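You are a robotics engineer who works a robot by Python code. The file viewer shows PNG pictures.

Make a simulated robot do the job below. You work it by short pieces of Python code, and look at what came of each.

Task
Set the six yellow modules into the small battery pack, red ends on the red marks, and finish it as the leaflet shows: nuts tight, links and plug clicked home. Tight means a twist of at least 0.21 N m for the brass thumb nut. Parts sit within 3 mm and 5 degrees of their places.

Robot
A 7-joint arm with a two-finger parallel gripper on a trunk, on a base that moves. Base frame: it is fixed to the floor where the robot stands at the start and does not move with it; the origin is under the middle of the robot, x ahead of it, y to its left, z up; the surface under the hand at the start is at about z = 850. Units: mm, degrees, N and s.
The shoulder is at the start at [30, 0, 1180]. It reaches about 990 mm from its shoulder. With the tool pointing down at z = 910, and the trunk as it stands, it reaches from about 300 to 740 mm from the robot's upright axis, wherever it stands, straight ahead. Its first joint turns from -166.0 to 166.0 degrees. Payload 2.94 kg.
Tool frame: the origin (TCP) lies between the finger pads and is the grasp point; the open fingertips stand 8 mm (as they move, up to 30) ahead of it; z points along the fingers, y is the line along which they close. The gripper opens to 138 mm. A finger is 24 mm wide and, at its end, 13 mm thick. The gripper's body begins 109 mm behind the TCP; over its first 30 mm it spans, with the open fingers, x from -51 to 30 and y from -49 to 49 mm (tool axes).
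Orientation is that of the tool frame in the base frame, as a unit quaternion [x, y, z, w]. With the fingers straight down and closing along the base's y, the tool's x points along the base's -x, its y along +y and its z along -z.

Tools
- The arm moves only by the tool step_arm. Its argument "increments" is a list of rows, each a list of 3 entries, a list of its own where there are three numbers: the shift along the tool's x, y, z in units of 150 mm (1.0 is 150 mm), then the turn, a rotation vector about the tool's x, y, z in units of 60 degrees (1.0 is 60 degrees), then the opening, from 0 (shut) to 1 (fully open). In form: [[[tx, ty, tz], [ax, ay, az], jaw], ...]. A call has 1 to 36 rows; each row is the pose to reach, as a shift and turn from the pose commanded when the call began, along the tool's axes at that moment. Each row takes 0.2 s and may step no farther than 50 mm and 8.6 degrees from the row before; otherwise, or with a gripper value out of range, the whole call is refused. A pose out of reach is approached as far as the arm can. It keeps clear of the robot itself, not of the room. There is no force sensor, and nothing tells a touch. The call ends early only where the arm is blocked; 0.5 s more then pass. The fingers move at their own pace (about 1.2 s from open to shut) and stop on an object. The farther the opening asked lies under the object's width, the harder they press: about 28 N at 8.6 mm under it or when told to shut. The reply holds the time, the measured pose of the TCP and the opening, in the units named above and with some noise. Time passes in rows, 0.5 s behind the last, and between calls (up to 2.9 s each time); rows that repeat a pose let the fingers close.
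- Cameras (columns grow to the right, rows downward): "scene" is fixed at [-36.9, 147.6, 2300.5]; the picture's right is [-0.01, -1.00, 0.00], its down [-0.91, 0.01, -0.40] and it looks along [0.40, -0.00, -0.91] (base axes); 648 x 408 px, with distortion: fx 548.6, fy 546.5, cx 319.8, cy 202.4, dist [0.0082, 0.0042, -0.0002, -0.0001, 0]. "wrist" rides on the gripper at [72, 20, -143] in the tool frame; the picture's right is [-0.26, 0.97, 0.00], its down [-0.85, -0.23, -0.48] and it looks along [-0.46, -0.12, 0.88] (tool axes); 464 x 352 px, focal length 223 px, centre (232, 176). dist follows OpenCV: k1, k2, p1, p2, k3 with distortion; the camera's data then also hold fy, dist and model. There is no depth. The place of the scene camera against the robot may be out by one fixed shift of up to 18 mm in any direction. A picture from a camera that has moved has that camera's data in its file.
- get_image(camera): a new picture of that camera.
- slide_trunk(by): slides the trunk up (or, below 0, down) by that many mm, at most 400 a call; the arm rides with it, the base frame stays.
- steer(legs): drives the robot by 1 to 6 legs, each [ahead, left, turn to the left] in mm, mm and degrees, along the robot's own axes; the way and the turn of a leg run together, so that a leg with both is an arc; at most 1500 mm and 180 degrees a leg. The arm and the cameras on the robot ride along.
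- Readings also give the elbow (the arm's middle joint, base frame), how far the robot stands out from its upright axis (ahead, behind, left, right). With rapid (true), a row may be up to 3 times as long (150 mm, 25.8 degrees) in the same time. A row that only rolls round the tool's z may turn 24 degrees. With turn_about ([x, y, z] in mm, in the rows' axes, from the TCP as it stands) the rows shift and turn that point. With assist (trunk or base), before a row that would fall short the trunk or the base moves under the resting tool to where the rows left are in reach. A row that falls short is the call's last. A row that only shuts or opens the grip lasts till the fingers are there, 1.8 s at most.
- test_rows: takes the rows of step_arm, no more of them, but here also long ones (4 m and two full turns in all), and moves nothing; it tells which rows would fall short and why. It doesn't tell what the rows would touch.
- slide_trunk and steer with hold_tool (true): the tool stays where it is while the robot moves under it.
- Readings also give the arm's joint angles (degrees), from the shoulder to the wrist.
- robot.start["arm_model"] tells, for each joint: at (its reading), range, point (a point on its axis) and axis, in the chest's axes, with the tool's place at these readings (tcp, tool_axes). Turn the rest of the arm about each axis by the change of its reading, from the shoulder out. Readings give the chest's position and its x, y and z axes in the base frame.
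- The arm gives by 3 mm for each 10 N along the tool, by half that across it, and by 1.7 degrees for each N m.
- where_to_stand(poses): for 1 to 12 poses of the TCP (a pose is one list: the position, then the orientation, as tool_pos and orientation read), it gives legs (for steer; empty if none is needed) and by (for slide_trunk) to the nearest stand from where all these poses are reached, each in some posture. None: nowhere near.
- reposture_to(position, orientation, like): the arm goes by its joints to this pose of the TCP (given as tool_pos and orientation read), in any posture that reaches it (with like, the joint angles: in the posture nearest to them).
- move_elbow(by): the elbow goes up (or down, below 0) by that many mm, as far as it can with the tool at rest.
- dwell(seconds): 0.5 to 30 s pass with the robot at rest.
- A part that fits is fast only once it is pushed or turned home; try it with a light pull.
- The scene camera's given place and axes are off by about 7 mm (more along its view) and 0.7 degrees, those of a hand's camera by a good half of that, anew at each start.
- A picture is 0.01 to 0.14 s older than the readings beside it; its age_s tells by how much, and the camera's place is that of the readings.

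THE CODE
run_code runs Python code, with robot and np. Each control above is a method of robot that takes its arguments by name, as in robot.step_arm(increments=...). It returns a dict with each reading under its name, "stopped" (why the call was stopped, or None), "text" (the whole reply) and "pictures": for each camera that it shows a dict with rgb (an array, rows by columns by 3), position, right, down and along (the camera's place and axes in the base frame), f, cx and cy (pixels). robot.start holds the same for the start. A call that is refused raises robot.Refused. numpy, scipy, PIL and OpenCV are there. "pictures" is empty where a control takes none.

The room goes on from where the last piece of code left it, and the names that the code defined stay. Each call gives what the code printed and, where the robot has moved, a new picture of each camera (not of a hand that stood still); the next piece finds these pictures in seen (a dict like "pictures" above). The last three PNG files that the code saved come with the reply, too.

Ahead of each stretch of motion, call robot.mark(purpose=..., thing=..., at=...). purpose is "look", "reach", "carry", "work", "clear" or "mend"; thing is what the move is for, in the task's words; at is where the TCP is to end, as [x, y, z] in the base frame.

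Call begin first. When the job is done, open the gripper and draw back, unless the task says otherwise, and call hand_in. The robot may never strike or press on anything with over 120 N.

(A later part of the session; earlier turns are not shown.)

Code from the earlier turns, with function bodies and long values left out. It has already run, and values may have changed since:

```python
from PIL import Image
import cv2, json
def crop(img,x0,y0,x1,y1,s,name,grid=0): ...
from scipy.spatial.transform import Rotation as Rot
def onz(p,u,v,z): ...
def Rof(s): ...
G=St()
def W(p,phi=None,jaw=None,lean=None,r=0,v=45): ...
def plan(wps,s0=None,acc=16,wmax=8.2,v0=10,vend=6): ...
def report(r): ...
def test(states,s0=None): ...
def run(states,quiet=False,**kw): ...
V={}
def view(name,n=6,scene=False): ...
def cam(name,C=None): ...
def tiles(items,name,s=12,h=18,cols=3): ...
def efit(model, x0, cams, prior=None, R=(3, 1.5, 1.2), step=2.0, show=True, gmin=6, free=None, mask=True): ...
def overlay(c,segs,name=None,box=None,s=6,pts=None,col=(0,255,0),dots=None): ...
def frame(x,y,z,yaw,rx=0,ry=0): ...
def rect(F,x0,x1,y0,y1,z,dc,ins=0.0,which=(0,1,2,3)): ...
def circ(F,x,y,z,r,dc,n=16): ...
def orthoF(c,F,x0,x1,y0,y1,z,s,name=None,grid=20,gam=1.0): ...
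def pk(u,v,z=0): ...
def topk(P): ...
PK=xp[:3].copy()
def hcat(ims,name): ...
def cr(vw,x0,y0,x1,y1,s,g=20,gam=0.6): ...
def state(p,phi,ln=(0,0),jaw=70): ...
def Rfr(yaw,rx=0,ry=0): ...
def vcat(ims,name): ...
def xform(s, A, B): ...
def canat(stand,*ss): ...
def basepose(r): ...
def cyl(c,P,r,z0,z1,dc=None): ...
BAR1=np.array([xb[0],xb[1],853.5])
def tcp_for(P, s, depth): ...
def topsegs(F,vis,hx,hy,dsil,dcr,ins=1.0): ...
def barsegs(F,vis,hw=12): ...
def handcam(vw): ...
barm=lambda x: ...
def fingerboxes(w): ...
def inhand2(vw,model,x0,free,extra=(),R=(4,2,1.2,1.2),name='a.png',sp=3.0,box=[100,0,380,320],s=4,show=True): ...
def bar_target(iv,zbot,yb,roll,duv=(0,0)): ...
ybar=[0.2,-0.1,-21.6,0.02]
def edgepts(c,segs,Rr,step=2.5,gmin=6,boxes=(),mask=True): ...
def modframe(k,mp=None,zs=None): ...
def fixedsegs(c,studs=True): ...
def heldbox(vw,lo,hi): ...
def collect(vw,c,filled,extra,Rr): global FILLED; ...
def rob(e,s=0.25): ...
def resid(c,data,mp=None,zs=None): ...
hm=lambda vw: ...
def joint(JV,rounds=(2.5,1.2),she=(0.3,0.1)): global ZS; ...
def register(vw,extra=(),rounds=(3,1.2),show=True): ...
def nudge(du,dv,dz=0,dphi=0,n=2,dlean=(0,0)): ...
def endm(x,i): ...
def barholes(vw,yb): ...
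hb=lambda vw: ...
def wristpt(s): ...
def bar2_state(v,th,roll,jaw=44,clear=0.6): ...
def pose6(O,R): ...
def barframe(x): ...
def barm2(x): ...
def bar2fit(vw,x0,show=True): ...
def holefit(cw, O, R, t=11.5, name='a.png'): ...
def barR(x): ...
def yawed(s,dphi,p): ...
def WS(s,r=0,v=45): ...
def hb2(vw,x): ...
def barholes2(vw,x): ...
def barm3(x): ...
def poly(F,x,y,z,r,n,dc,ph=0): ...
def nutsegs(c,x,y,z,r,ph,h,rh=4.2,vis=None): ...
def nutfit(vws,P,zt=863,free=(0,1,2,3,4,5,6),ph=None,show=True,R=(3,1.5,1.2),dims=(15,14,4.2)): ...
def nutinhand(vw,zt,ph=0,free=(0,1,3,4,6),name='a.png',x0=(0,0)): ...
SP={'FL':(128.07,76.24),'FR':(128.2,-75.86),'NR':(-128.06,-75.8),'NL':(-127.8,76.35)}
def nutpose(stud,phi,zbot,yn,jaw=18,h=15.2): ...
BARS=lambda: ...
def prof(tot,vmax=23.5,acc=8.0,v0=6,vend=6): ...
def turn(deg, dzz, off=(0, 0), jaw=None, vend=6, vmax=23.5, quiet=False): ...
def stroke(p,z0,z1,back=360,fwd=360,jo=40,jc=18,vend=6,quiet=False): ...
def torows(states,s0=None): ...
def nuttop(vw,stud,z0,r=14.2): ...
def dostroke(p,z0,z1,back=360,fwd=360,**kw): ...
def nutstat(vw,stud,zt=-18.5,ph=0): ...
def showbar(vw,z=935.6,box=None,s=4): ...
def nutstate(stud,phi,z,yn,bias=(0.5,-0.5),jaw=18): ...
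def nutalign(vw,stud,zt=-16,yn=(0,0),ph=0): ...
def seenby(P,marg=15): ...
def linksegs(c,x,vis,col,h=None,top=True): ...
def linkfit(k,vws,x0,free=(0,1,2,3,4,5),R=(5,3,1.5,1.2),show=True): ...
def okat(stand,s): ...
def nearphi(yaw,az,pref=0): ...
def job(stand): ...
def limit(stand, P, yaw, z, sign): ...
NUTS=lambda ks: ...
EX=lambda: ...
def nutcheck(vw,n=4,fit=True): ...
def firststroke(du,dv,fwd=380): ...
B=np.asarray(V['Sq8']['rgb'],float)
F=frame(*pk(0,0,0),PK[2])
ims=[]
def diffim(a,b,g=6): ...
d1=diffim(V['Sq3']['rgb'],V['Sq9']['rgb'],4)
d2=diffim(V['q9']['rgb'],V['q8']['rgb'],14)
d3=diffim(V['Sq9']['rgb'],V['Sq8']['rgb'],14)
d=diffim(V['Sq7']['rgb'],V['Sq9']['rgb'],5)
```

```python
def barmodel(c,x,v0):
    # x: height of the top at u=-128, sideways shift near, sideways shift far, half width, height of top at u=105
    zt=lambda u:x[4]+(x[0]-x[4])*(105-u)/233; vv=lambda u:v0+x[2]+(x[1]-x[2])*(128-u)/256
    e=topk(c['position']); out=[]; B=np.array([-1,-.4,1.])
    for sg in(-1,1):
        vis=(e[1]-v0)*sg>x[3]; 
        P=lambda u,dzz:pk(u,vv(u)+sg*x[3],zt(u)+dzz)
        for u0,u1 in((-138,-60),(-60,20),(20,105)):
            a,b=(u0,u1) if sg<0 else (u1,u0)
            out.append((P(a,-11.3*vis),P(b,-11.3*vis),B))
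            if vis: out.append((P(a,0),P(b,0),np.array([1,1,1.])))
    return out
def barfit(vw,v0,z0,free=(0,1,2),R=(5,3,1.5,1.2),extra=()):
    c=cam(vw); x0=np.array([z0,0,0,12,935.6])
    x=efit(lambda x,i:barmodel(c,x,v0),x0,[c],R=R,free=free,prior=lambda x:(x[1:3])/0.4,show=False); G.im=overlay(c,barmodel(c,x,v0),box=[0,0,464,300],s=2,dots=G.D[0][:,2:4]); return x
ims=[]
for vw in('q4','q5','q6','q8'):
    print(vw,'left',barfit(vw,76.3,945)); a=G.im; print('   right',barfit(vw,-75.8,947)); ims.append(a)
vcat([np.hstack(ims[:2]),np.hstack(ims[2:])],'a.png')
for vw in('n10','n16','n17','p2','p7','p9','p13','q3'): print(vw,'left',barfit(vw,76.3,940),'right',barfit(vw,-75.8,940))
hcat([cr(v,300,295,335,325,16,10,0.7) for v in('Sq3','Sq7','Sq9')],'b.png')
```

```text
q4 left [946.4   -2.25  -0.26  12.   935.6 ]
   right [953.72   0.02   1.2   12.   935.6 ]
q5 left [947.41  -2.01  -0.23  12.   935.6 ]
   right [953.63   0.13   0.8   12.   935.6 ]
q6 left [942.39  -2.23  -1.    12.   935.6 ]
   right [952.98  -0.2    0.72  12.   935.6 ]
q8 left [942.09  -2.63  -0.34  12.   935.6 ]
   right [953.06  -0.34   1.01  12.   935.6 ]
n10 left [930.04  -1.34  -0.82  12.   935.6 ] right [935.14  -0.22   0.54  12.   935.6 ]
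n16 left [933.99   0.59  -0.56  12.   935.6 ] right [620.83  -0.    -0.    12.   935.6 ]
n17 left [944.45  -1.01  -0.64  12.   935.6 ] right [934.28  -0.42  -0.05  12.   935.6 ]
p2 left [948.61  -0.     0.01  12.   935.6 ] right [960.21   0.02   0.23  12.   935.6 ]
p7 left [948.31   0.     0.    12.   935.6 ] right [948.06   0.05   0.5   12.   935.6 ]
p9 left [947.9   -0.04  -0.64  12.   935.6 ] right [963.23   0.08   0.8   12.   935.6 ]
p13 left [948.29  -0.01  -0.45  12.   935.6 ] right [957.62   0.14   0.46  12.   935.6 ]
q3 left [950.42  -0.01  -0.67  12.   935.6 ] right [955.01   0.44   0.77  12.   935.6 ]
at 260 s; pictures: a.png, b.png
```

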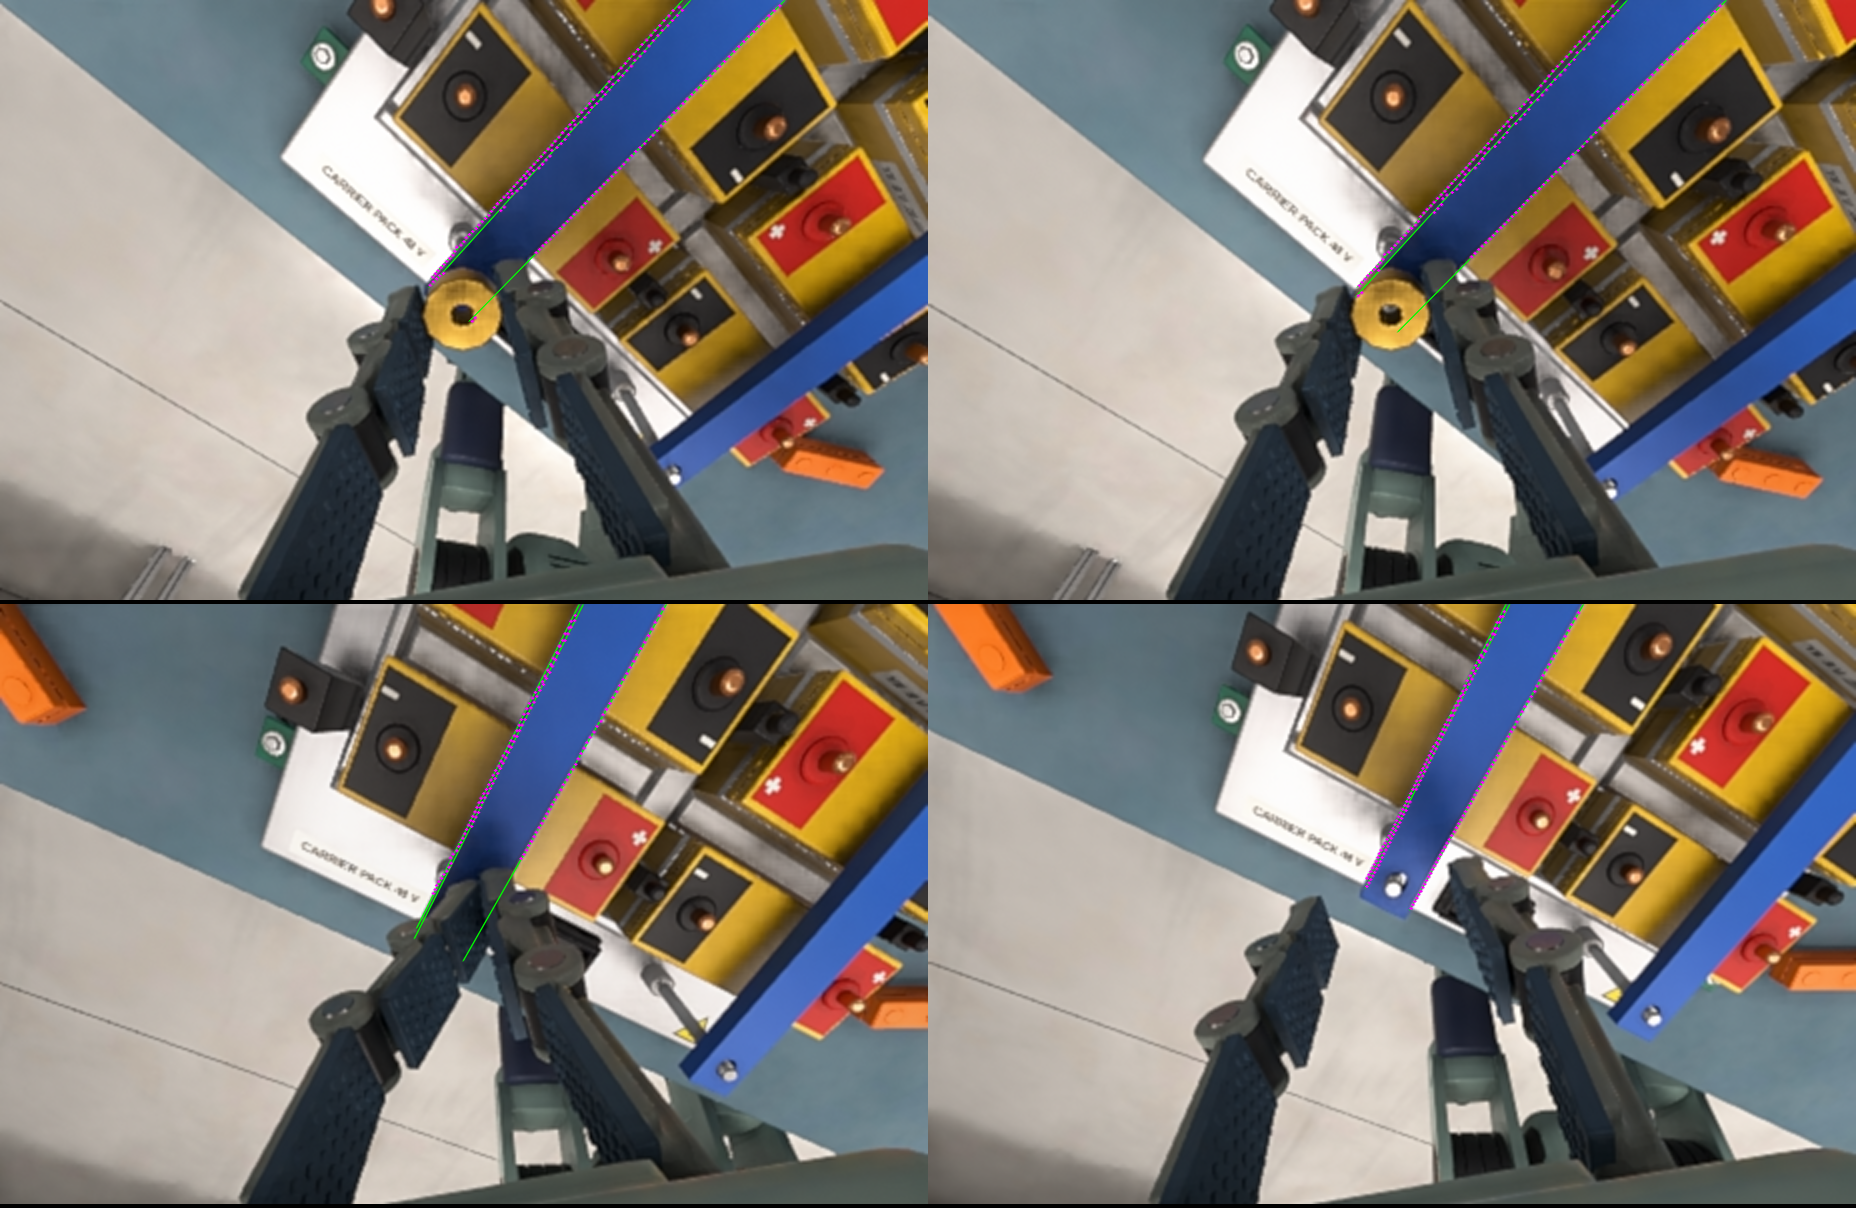

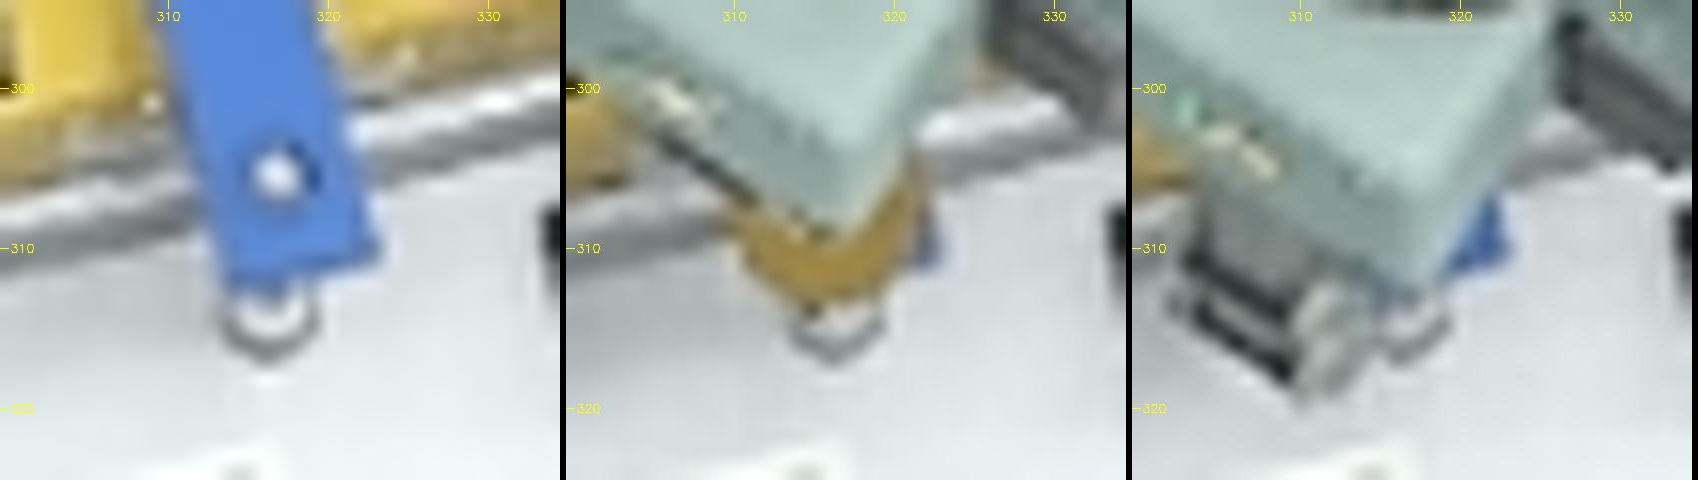

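```python
print(BAR1, ybar)
F=frame(*pk(0,0,0),PK[2]); ims=[]
for z in(936,942,948):
    ims.append(orthoF(cam('q8'),F,-160,-100,50,100,z,9,grid=10))
for z in(948,954):
    ims.append(orthoF(cam('q8'),F,-160,-100,-100,-60,z,9,grid=10))
hcat(ims,'a.png')
# floor maps in pack coordinates
a=orthoF(cam('q9'),F,-1500,300,-900,1300,0,0.42,grid=200); b=orthoF(cam('Sq9'),F,-1500,300,-900,1300,0,0.42,grid=200)
hcat([a,b],'b.png')
```

```text
[859.93 114.39 853.5 ] [0.2, -0.1, -21.6, 0.02]
at 260 s; pictures: b.png
```

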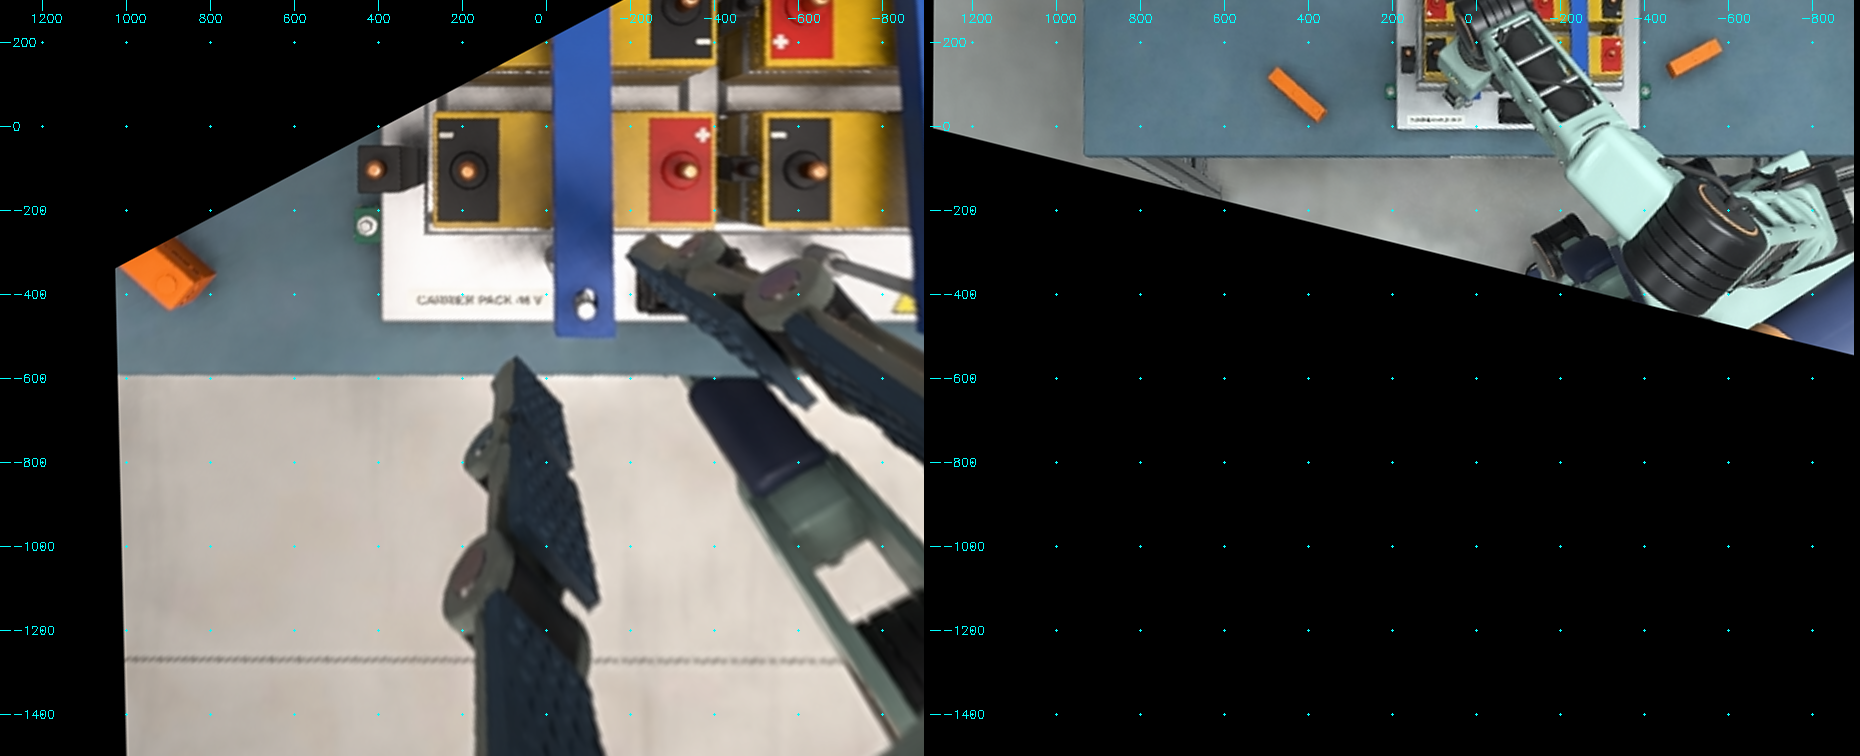

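```python
c=G.cmd[:3].copy(); p=pk(-340,100,1030)
robot.mark(purpose='mend',thing='brass thumb nut',at=[float(q) for q in p])
st=plan([W(c+[-15,0,15],phi=66,r=15),W(p,phi=190)],wmax=8.3); t=test(st); assert 'every row' in t['text']; run(st)
view('r0',8,True)
Image.fromarray(cr('r0',0,0,464,352,4,50,0.9)).save('a.png')
d=diffim(V['Sq3']['rgb'],V['Sr0']['rgb'],3); crop(d,60,60,648,408,3,'b.png',50)
```

```text
19 rows: would fall short: row 11 (row 11: the arm would meet the robot's body; short by 13.0 mm and 8.0 degrees; another posture of the arm reaches the last pose; with assist the robot looks for a place from which the rows are in reach)
Traceback (most recent call last):
  File "code147", line 4, in <module>
    st=plan([W(c+[-15,0,15],phi=66,r=15),W(p,phi=190)],wmax=8.3); t=test(st); assert 'every row' in t['text']; run(st)
                                                                                     ^^^^^^^^^^^^^^^^^^^^^^^^
AssertionError
at 260 s; pictures: scene, wrist
```

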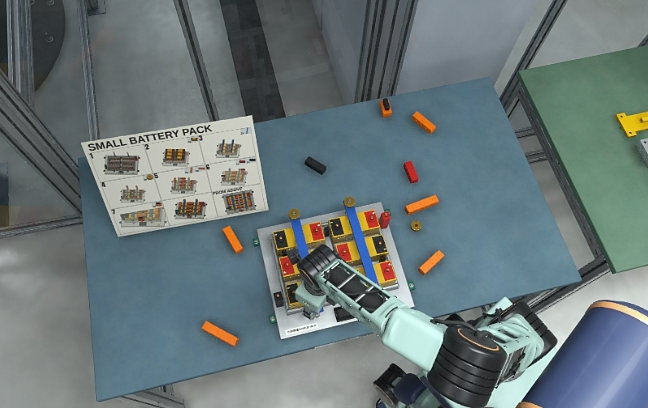

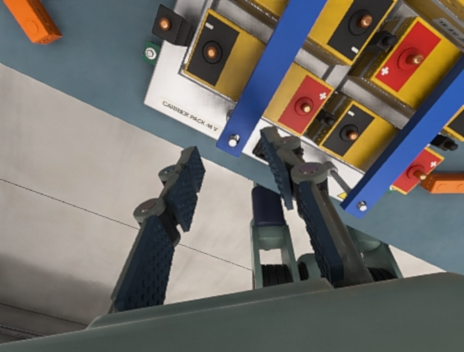

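```python
for pts in ([W(pk(-190,170,1030),phi=135,r=60),W(pk(-330,190,1030),phi=195)],
            [W(pk(-160,150,1030),phi=160,r=60),W(pk(-330,190,1030),phi=215)],
            [W(pk(-330,230,1030),phi=200)],
            [W(pk(-300,200,1030),phi=200)]):
    st=plan([W(c+[-5,5,12],phi=66,r=10)]+pts,wmax=8.3); t=test(st)
```

```text
20 rows: every row is in reach
22 rows: every row is in reach
20 rows: every row is in reach
20 rows: every row is in reach
at 260 s; pictures: scene, wrist
```

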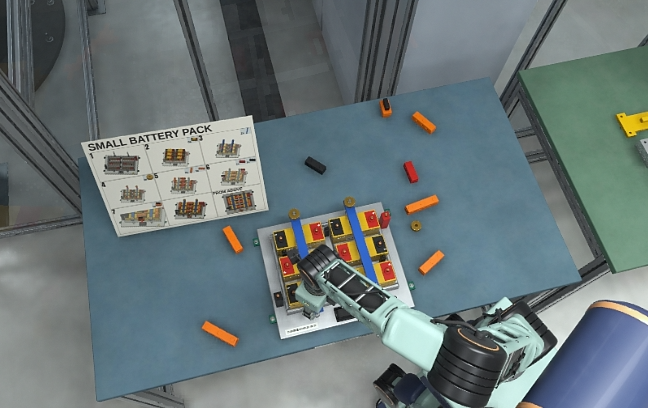

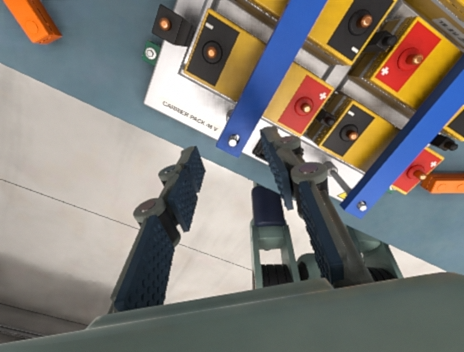

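```python
p=pk(-310,200,1030)
robot.mark(purpose='mend',thing='brass thumb nut',at=[float(q) for q in p])
st=plan([W(c+[-5,5,12],phi=66,r=10),W(p,phi=195)],wmax=8.3); t=test(st); assert 'every row' in t['text']; run(st)
view('r0',8,True)
Image.fromarray(cr('r0',0,0,464,352,4,50,0.9)).save('a.png')
d=diffim(V['Sq3']['rgb'],V['Sr0']['rgb'],3); crop(d,60,60,648,408,3,'b.png',50)
```

```text
20 rows: every row is in reach
t 264.1 cmd [  78.08  209.15 1030.    195.      0.      0.     50.  ] | err [-2.48 -0.85  0.4 ] rot [-0.03  0.23 -0.07] grip 50.0 J [-85.2, 28.6, -29.5, 101.8, 17.1, 54.1, 71.9] chest [142.0, -287.0, 1181.4]
at 264 s; pictures: scene, wrist, a.png, b.png
```

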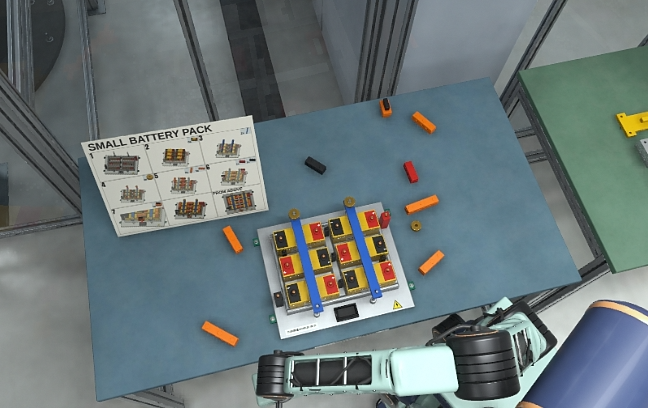

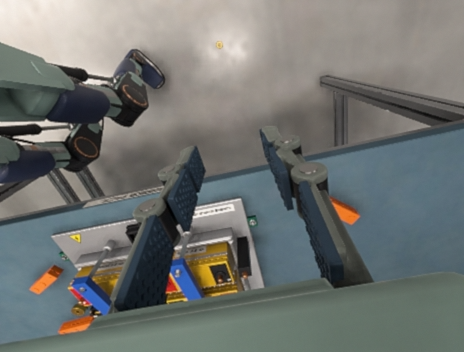

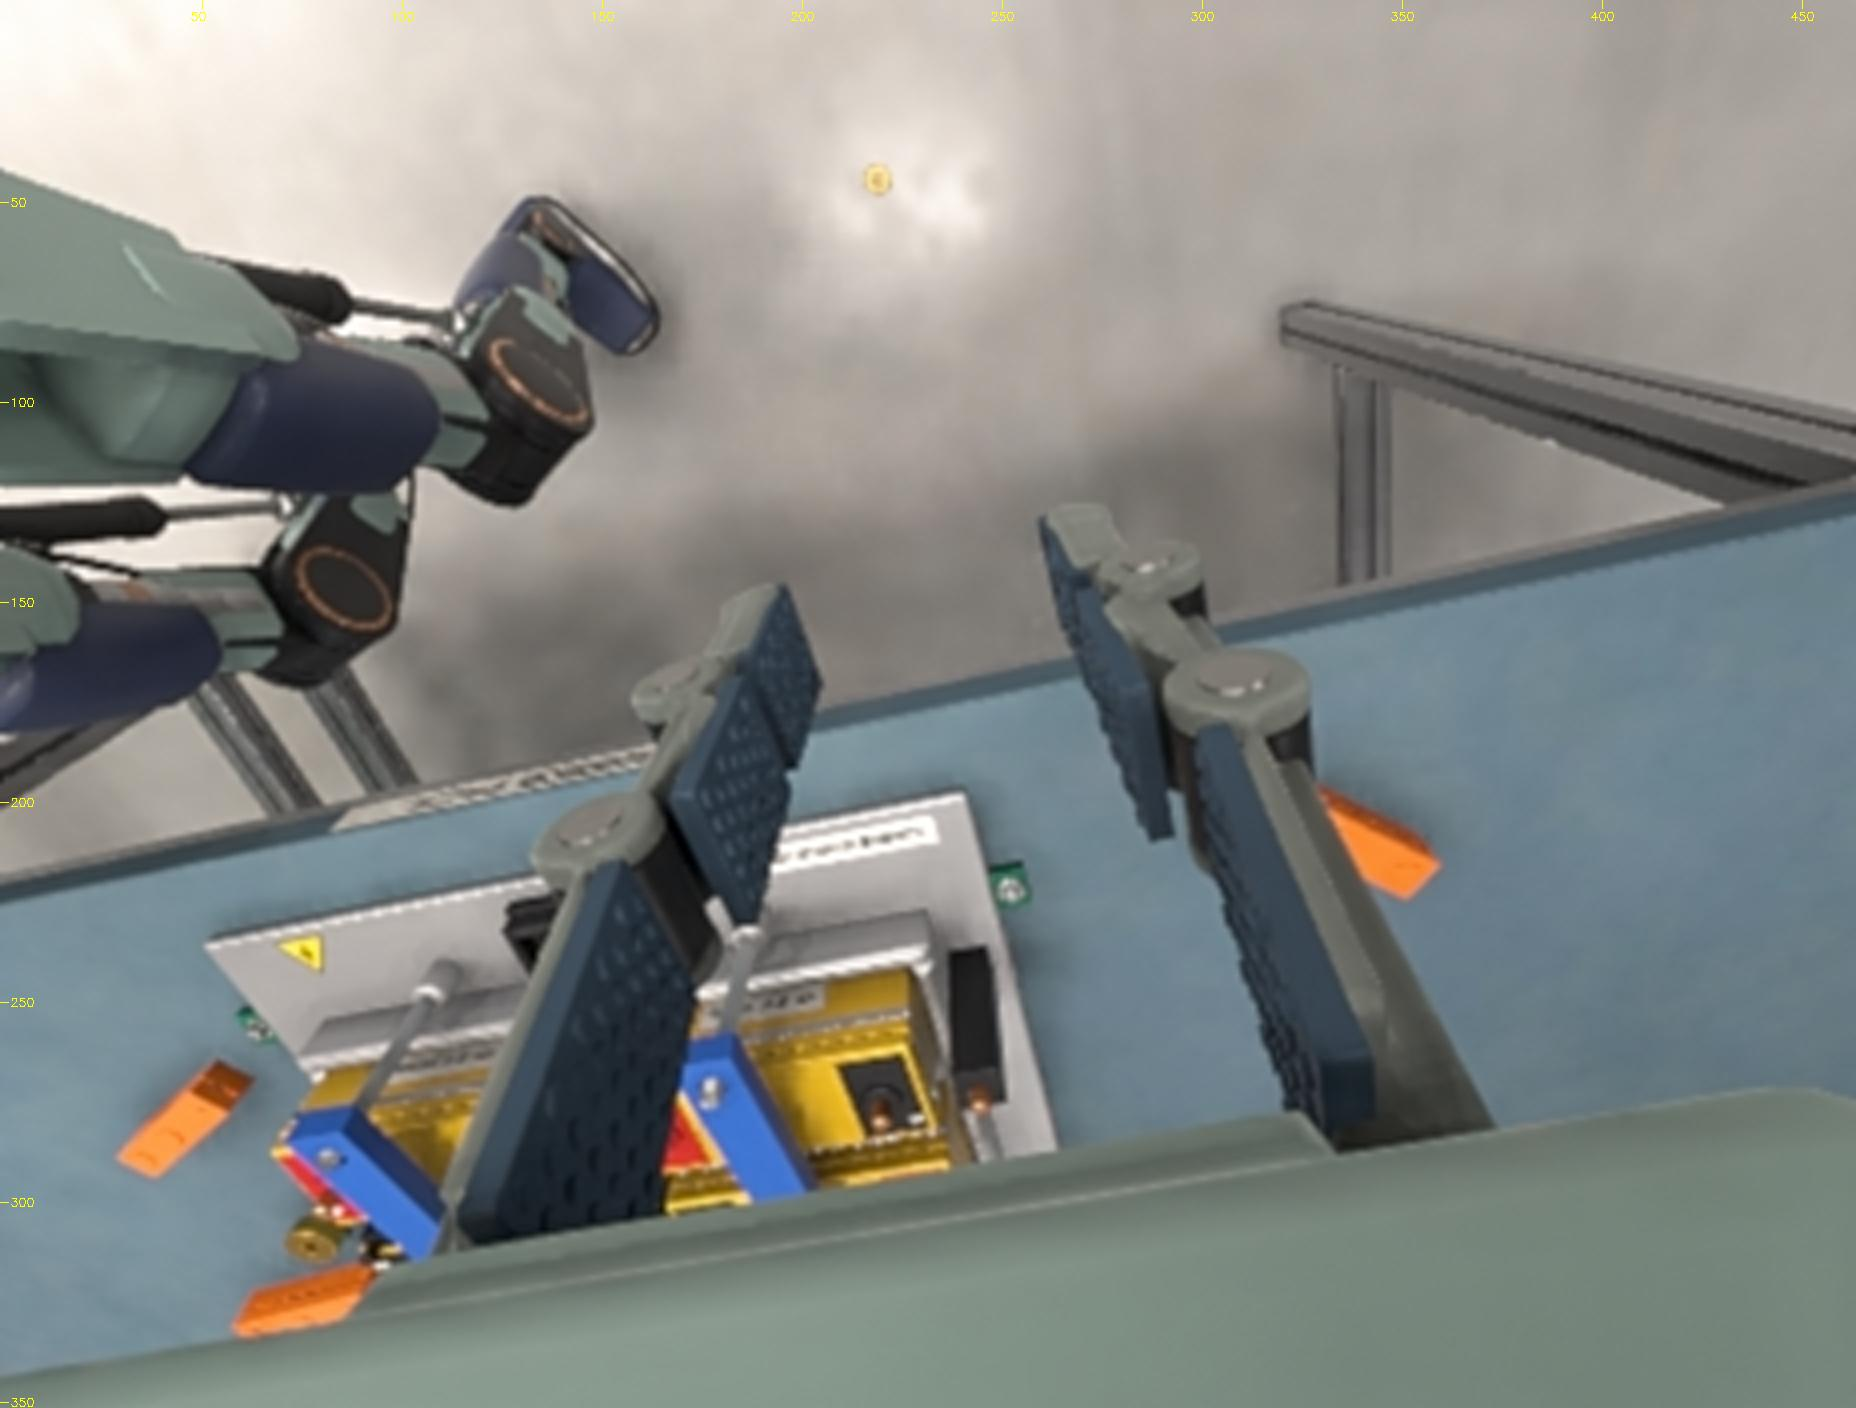

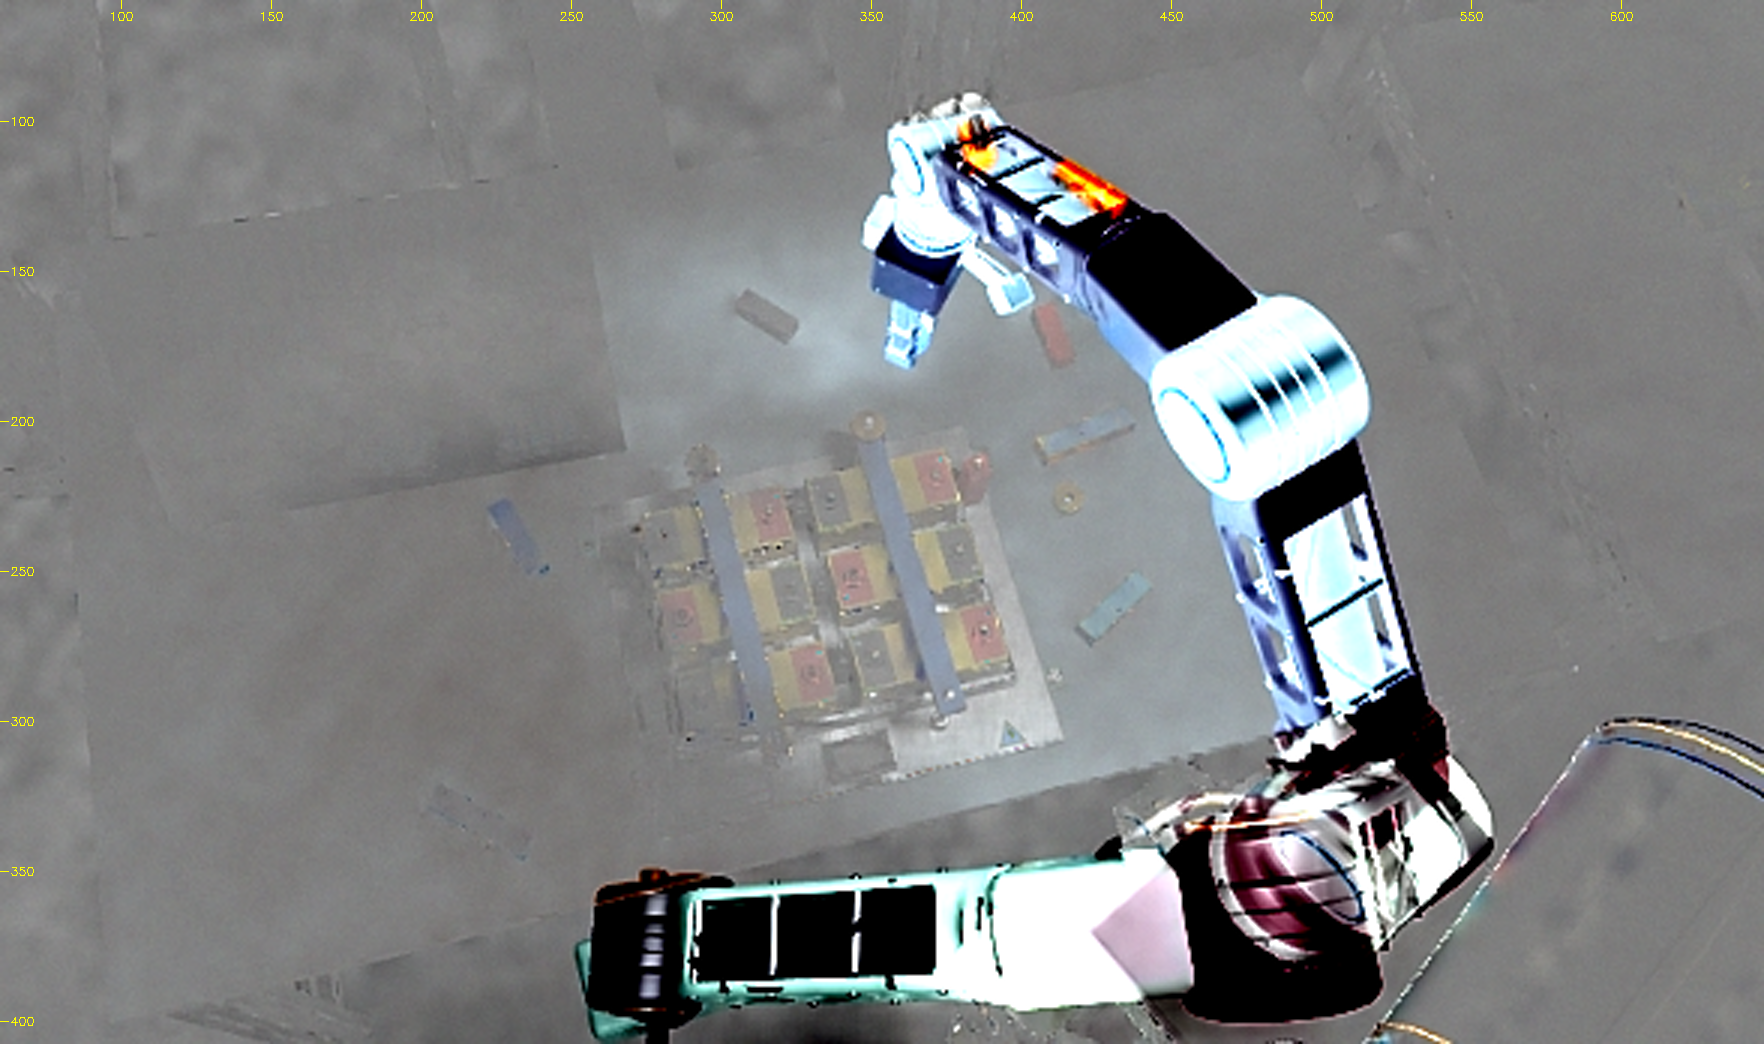

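```python
c=cam('r0'); NF=onz(c,218.7,44.3,15); print(NF,topk(NF),'from base',np.hypot(*(NF[:2]-G.base[:2])))
tiles([('r0',219,44)],'a.png',s=16,h=15,cols=1)
am=robot.start['arm_model']; print(am)
q=lambda s:[float(x) for x in Rot.from_matrix(Rof(s)).as_quat()]
for ph in(195,285):
    s=state([NF[0],NF[1],32],ph); print(ph,robot.where_to_stand(poses=[[*map(float,s[:3]),*q(s)]])['text'])
cS=cam('Sq3')
for px,z in(((505,298),1100),((505,298),1000),((421,376),1100),((421,376),1000)): print(px,z,topk(onz(cS,*px,z)))
Image.fromarray(cr('Sq3',360,270,648,408,6,20,0.8)).save('b.png')
```

```text
[-29.45 154.44  15.  ] [-427.12  171.04   15.  ] from base 473.82477925335377
{'at': [-38.05, 5.63, 1.09, 105.17, -0.12, 69.2, 39.18], 'range': [[-164.0, 164.0], [-84.0, 118.0], [-147.0, 147.0], [2.0, 147.0], [-164.0, 164.0], [-115.0, 115.0], [-172.0, 172.0]], 'point': [[30.0, 0.0, -140.0], [30.0, 0.0, 0.0], [38.4, 6.5, 107.5], [84.2, 43.3, 354.9], [174.9, 117.0, 347.1], [347.3, 257.6, 262.6], [347.3, 257.6, 192.6]], 'axis': [[0.0, 0.0, -1.0], [-0.6163, 0.7875, 0.0], [0.0773, 0.0605, 0.9952], [-0.6312, 0.7756, 0.0019], [0.7247, 0.5905, -0.3552], [-0.6317, 0.7752, 0.0], [0.0, 0.0, -1.0]], 'slides': [False, False, False, False, False, False, False], 'tcp': [347.3, 257.6, -9.4], 'tool_axes': [[-1.0, 0.0, 0.0], [0.0, 1.0, 0.0], [0.0, 0.0, -1.0]]}
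195 legs: [[-75.0, 150.0, 0.0]]
by: -400.0
285 legs: [[75.0, 75.0, 0.0]]
by: -400.0
(505, 298) 1100 [-243.24 -320.43 1100.  ]
(505, 298) 1000 [-226.95 -361.67 1000.  ]
(421, 376) 1100 [-356.8   -88.19 1100.  ]
(421, 376) 1000 [-350.11 -109.81 1000.  ]
at 264 s; pictures: scene, wrist, a.png, b.png
```

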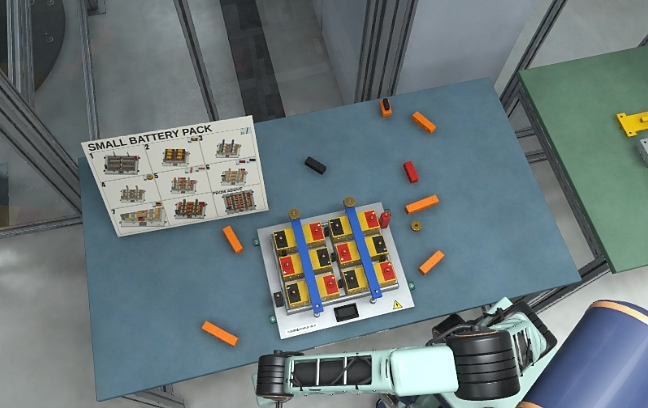

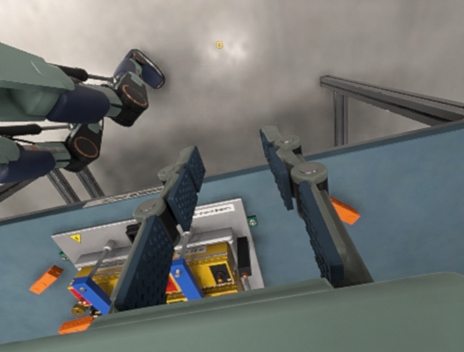

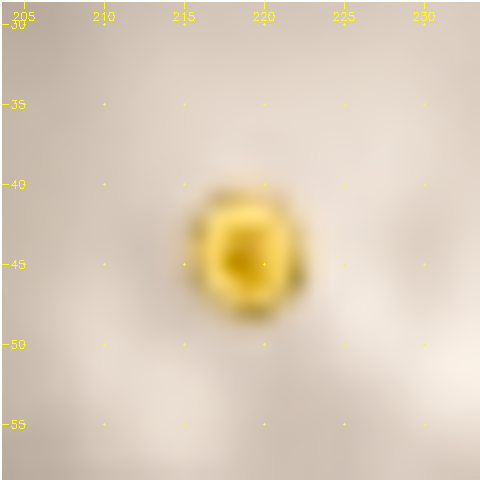

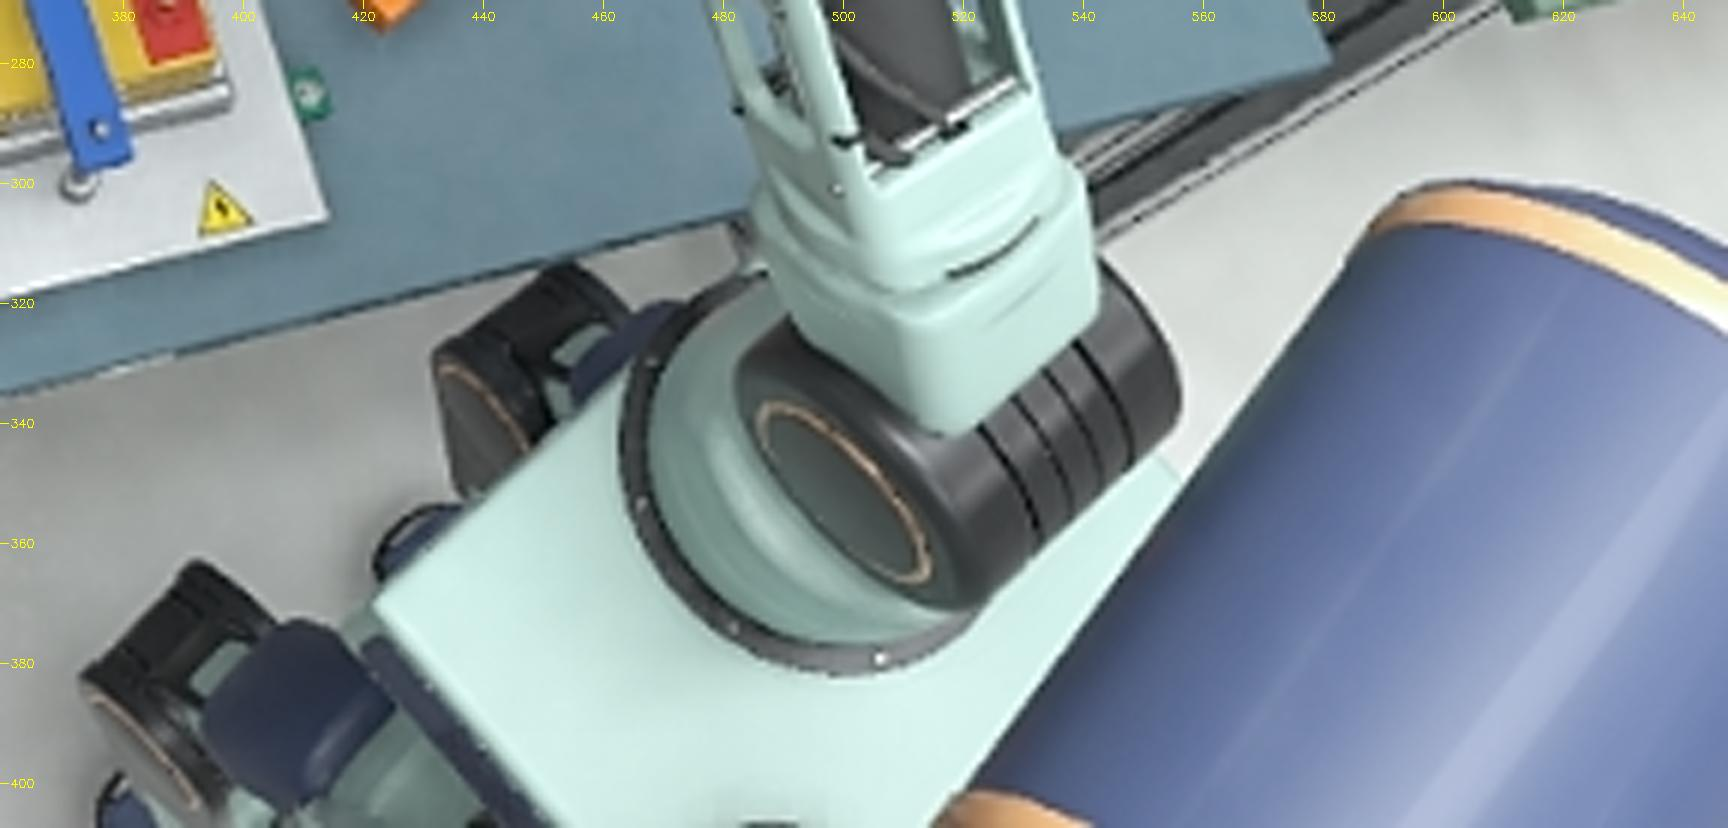

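```python
for uv,hd in(((-430,-250),38),((-440,-230),38),((-450,-200),38),((-440,-250),55),((-450,-250),70),((-470,-270),97),((-492,-194),38)):
    S=np.r_[pk(*uv)[:2],hd]; az=np.degrees(np.arctan2(*(NF[:2]-S[:2])[::-1]))
    for ph in(az+180,az+90):
        t=canat(S,state([NF[0],NF[1],28],ph)); print(uv,hd,'r %d'%np.hypot(*(NF[:2]-S[:2])),'ph %d'%ph,t[t.find('short by'):][:150])
```

```text
(-430, -250) 38 r 421 ph 282 short by 375.0 mm and 33.0 degrees; the last pose is in reach with the trunk moved by -400.0 mm; with assist the robot looks for a place from which th
(-430, -250) 38 r 421 ph 192 short by 375.0 mm and 1.0 degrees; the last pose is in reach with the trunk moved by -400.0 mm; with assist the robot looks for a place from which the
(-440, -230) 38 r 401 ph 281 short by 371.0 mm and 32.0 degrees; the last pose is in reach with the trunk moved by -350.0 mm; with assist the robot looks for a place from which th
(-440, -230) 38 r 401 ph 191 short by 371.0 mm and 1.0 degrees; the last pose is in reach with the trunk moved by -350.0 mm; with assist the robot looks for a place from which the
(-450, -200) 38 r 371 ph 279 short by 349.0 mm and 29.0 degrees; no clear posture reaches the last pose from here; with assist the robot looks for a place from which the rows are 
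(-450, -200) 38 r 371 ph 189 short by 349.0 mm and 2.0 degrees; the last pose is in reach with the trunk moved by -400.0 mm; with assist the robot looks for a place from which the
(-440, -250) 55 r 421 ph 281 short by 359.0 mm and 25.0 degrees; the last pose is in reach with the trunk moved by -350.0 mm; with assist the robot looks for a place from which th
(-440, -250) 55 r 421 ph 191 short by 372.0 mm and 8.0 degrees; the last pose is in reach with the trunk moved by -400.0 mm; with assist the robot looks for a place from which the
(-450, -250) 70 r 421 ph 279 short by 353.0 mm and 18.0 degrees; the last pose is in reach with the trunk moved by -350.0 mm; with assist the robot looks for a place from which th
(-450, -250) 70 r 421 ph 189 short by 354.0 mm and 12.0 degrees; the last pose is in reach with the trunk moved by -350.0 mm; with assist the robot looks for a place from which th
(-470, -270) 97 r 443 ph 277 short by 368.0 mm and 8.0 degrees; the last pose is in reach with the trunk moved by -400.0 mm; with assist the robot looks for a place from which the
(-470, -270) 97 r 443 ph 187 short by 369.0 mm and 22.0 degrees; the last pose is in reach with the trunk moved by -400.0 mm; with assist the robot looks for a place from which th
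(-492, -194) 38 r 370 ph 273 short by 349.0 mm and 27.0 degrees; no clear posture reaches the last pose from here; with assist the robot looks for a place from which the rows are 
(-492, -194) 38 r 370 ph 183 short by 349.0 mm and 4.0 degrees; the last pose is in reach with the trunk moved by -350.0 mm; with assist the robot looks for a place from which the
at 264 s; pictures: scene, wrist
```

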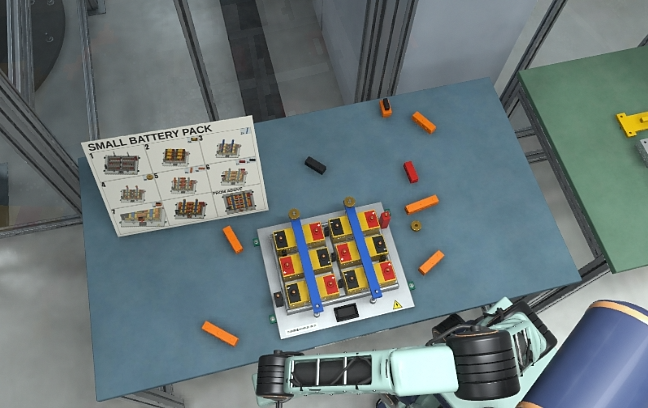

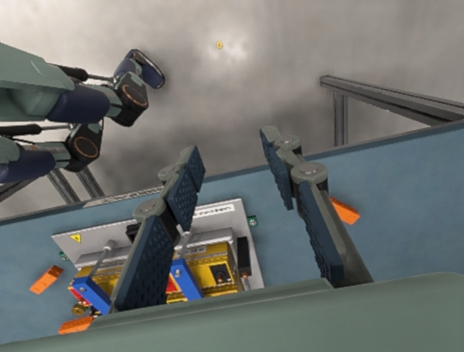

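```python
def steer_to(S,purpose,thing):
    B0=basepose(G.last); D=Rfr(-B0[2])@np.r_[S[:2]-B0[:2],0]; dl=S[2]-B0[2]; h=np.radians(dl/2)
    leg=(Rfr(-dl/2)@D)[:2]/(np.sinc(h/np.pi)); c0=G.cmd.copy(); e=xform(c0,B0,S)
    robot.mark(purpose=purpose,thing=thing,at=[float(q) for q in e[:3]])
    r=robot.steer(legs=[[float(leg[0]),float(leg[1]),float(dl)]]); G.last=r
    B1=basepose(r); print('leg',leg,dl,'stand',topk(np.r_[B1[:2],0])[:2],B1[2],r['stopped']); G.cmd=xform(c0,B0,B1); G.base=B1; report(r); return r
def trunk(by):
    z0=G.last['chest position'][2]; r=robot.slide_trunk(by=by); G.last=r; G.cmd=G.cmd.copy(); G.cmd[2]+=r['chest position'][2]-z0; report(r); print(r['text']); return r
S3=np.r_[pk(-455,-245)[:2],55]
r=steer_to(S3,'mend','brass thumb nut')
print(r['text'])
if not r['stopped'] and topk(np.r_[G.base[:2],0])[0]<-445:
    robot.mark(purpose='mend',thing='brass thumb nut',at=[float(NF[0]),float(NF[1]),32.])
    trunk(-400); view('r1',4,True)
```

```text
leg [-50.19  96.79] 16.749127175533104 stand [-454.38 -245.64] 54.680798859385085 None
t 265.7 cmd [-163.34  200.22 1030.    211.43    0.      0.     50.  ] | err [-1.86 -0.72  0.9 ] rot [-0.03  0.11 -0.11] grip 50.0 J [-85.2, 28.6, -29.6, 101.8, 17.0, 54.0, 71.9] chest [38.3, -257.6, 1179.8] 
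t: 265.7
tool_pos: [-165.2, 199.5, 1030.9]
orientation: [-0.27, 0.963, 0.0, -0.001]
grip_width: 50.0
joint angles: [-85.2, 28.6, -29.6, 101.8, 17.0, 54.0, 71.9]
elbow: [-88.1, -89.7, 1484.2]
trunk travel left (down, up): [-401.0, 53.0]
robot x, y, heading: [37.2, -259.2, 55.0]
stands out: [309.0, 283.0, 499.0, 283.0]
chest position: [38.3, -257.6, 1179.8]
chest axes: [[0.5781, 0.8159, -0.0002], [-0.8159, 0.5781, 0.0002], [0.0003, 0.0001, 1.0]]
t 271.2 cmd [-163.34  200.22  633.5   211.43    0.      0.     50.  ] | err [-2.76 -0.82 -1.6 ] rot [-0.03  0.11 -0.11] grip 50.0 J [-85.3, 28.8, -29.7, 102.0, 17.3, 53.7, 71.6] chest [36.5, -257.3, 783.3] 
t: 271.2
tool_pos: [-166.1, 199.4, 631.9]
orientation: [-0.27, 0.963, 0.0, -0.001]
grip_width: 50.0
joint angles: [-85.3, 28.8, -29.7, 102.0, 17.3, 53.7, 71.6]
elbow: [-85.1, -91.3, 1082.2]
trunk travel left (down, up): [-1.0, 453.0]
robot x, y, heading: [36.8, -259.1, 55.0]
stands out: [309.0, 283.0, 499.0, 283.0]
chest position: [36.5, -257.3, 783.3]
chest axes: [[0.5779, 0.8161, 0.0], [-0.8161, 0.5779, 0.0], [0.0, 0.0, 1.0]]
at 271 s; pictures: scene, wrist
```

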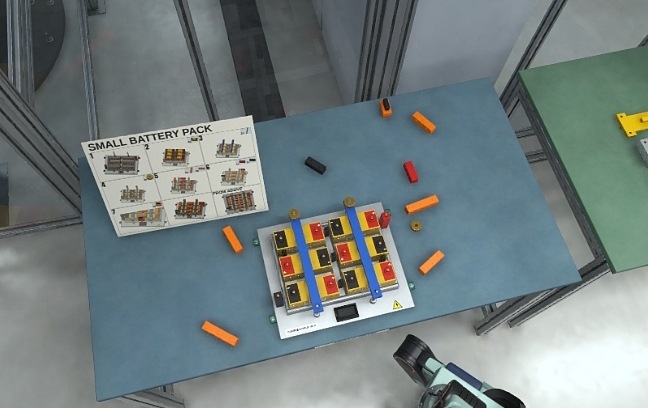

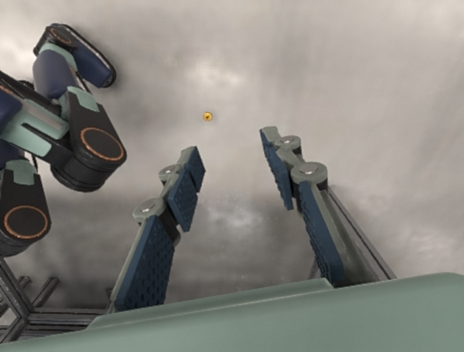

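```python
def blob(vw,u,v,h=10):
    a=V[vw]['rgb'][int(v)-h:int(v)+h,int(u)-h:int(u)+h]; m=(a[...,0]-a[...,2])/(a.sum(2)+1); m=np.clip(m-np.median(m)-0.02,0,None); m=np.minimum(m,m.max()*.5); Y,X=np.mgrid[int(v)-h:int(v)+h,int(u)-h:int(u)+h]; return (m*X).sum()/m.sum(),(m*Y).sum()/m.sum()
b0=blob('r0',219,44); b1=blob('r1',207,116); print(b0,b1,onz(cam('r0'),*b0,12),onz(cam('r1'),*b1,12))
NF=onz(cam('r1'),*b1,12)
robot.mark(purpose='mend',thing='brass thumb nut',at=[float(NF[0]),float(NF[1]),32.])
st=plan([W([NF[0]-5,NF[1]+10,260],phi=225,r=80),W([NF[0],NF[1],85],phi=230,jaw=56,v=35)]); t=test(st)
if 'every row' in t['text']:
    run(st); view('r2',6)
    Image.fromarray(cr('r2',180,80,290,190,8,10,0.9)).save('a.png')
```

```text
(np.float64(218.91377483048825), np.float64(44.41679848707095)) (np.float64(207.129289633206), np.float64(116.1233305645561)) [-29.09 155.25  12.  ] [-31.13 154.35  12.  ]
16 rows: every row is in reach
t 275.0 cmd [-31.13 154.35  85.   230.     0.     0.    56.  ] | err [-3.87  0.35 -1.4 ] rot [ 0.1   0.05 -0.1 ] grip 55.5 J [-48.9, 97.3, -0.7, 81.0, 22.7, 1.8, 31.1] chest [36.5, -257.3, 783.2]
at 275 s; pictures: scene, wrist, a.png
```

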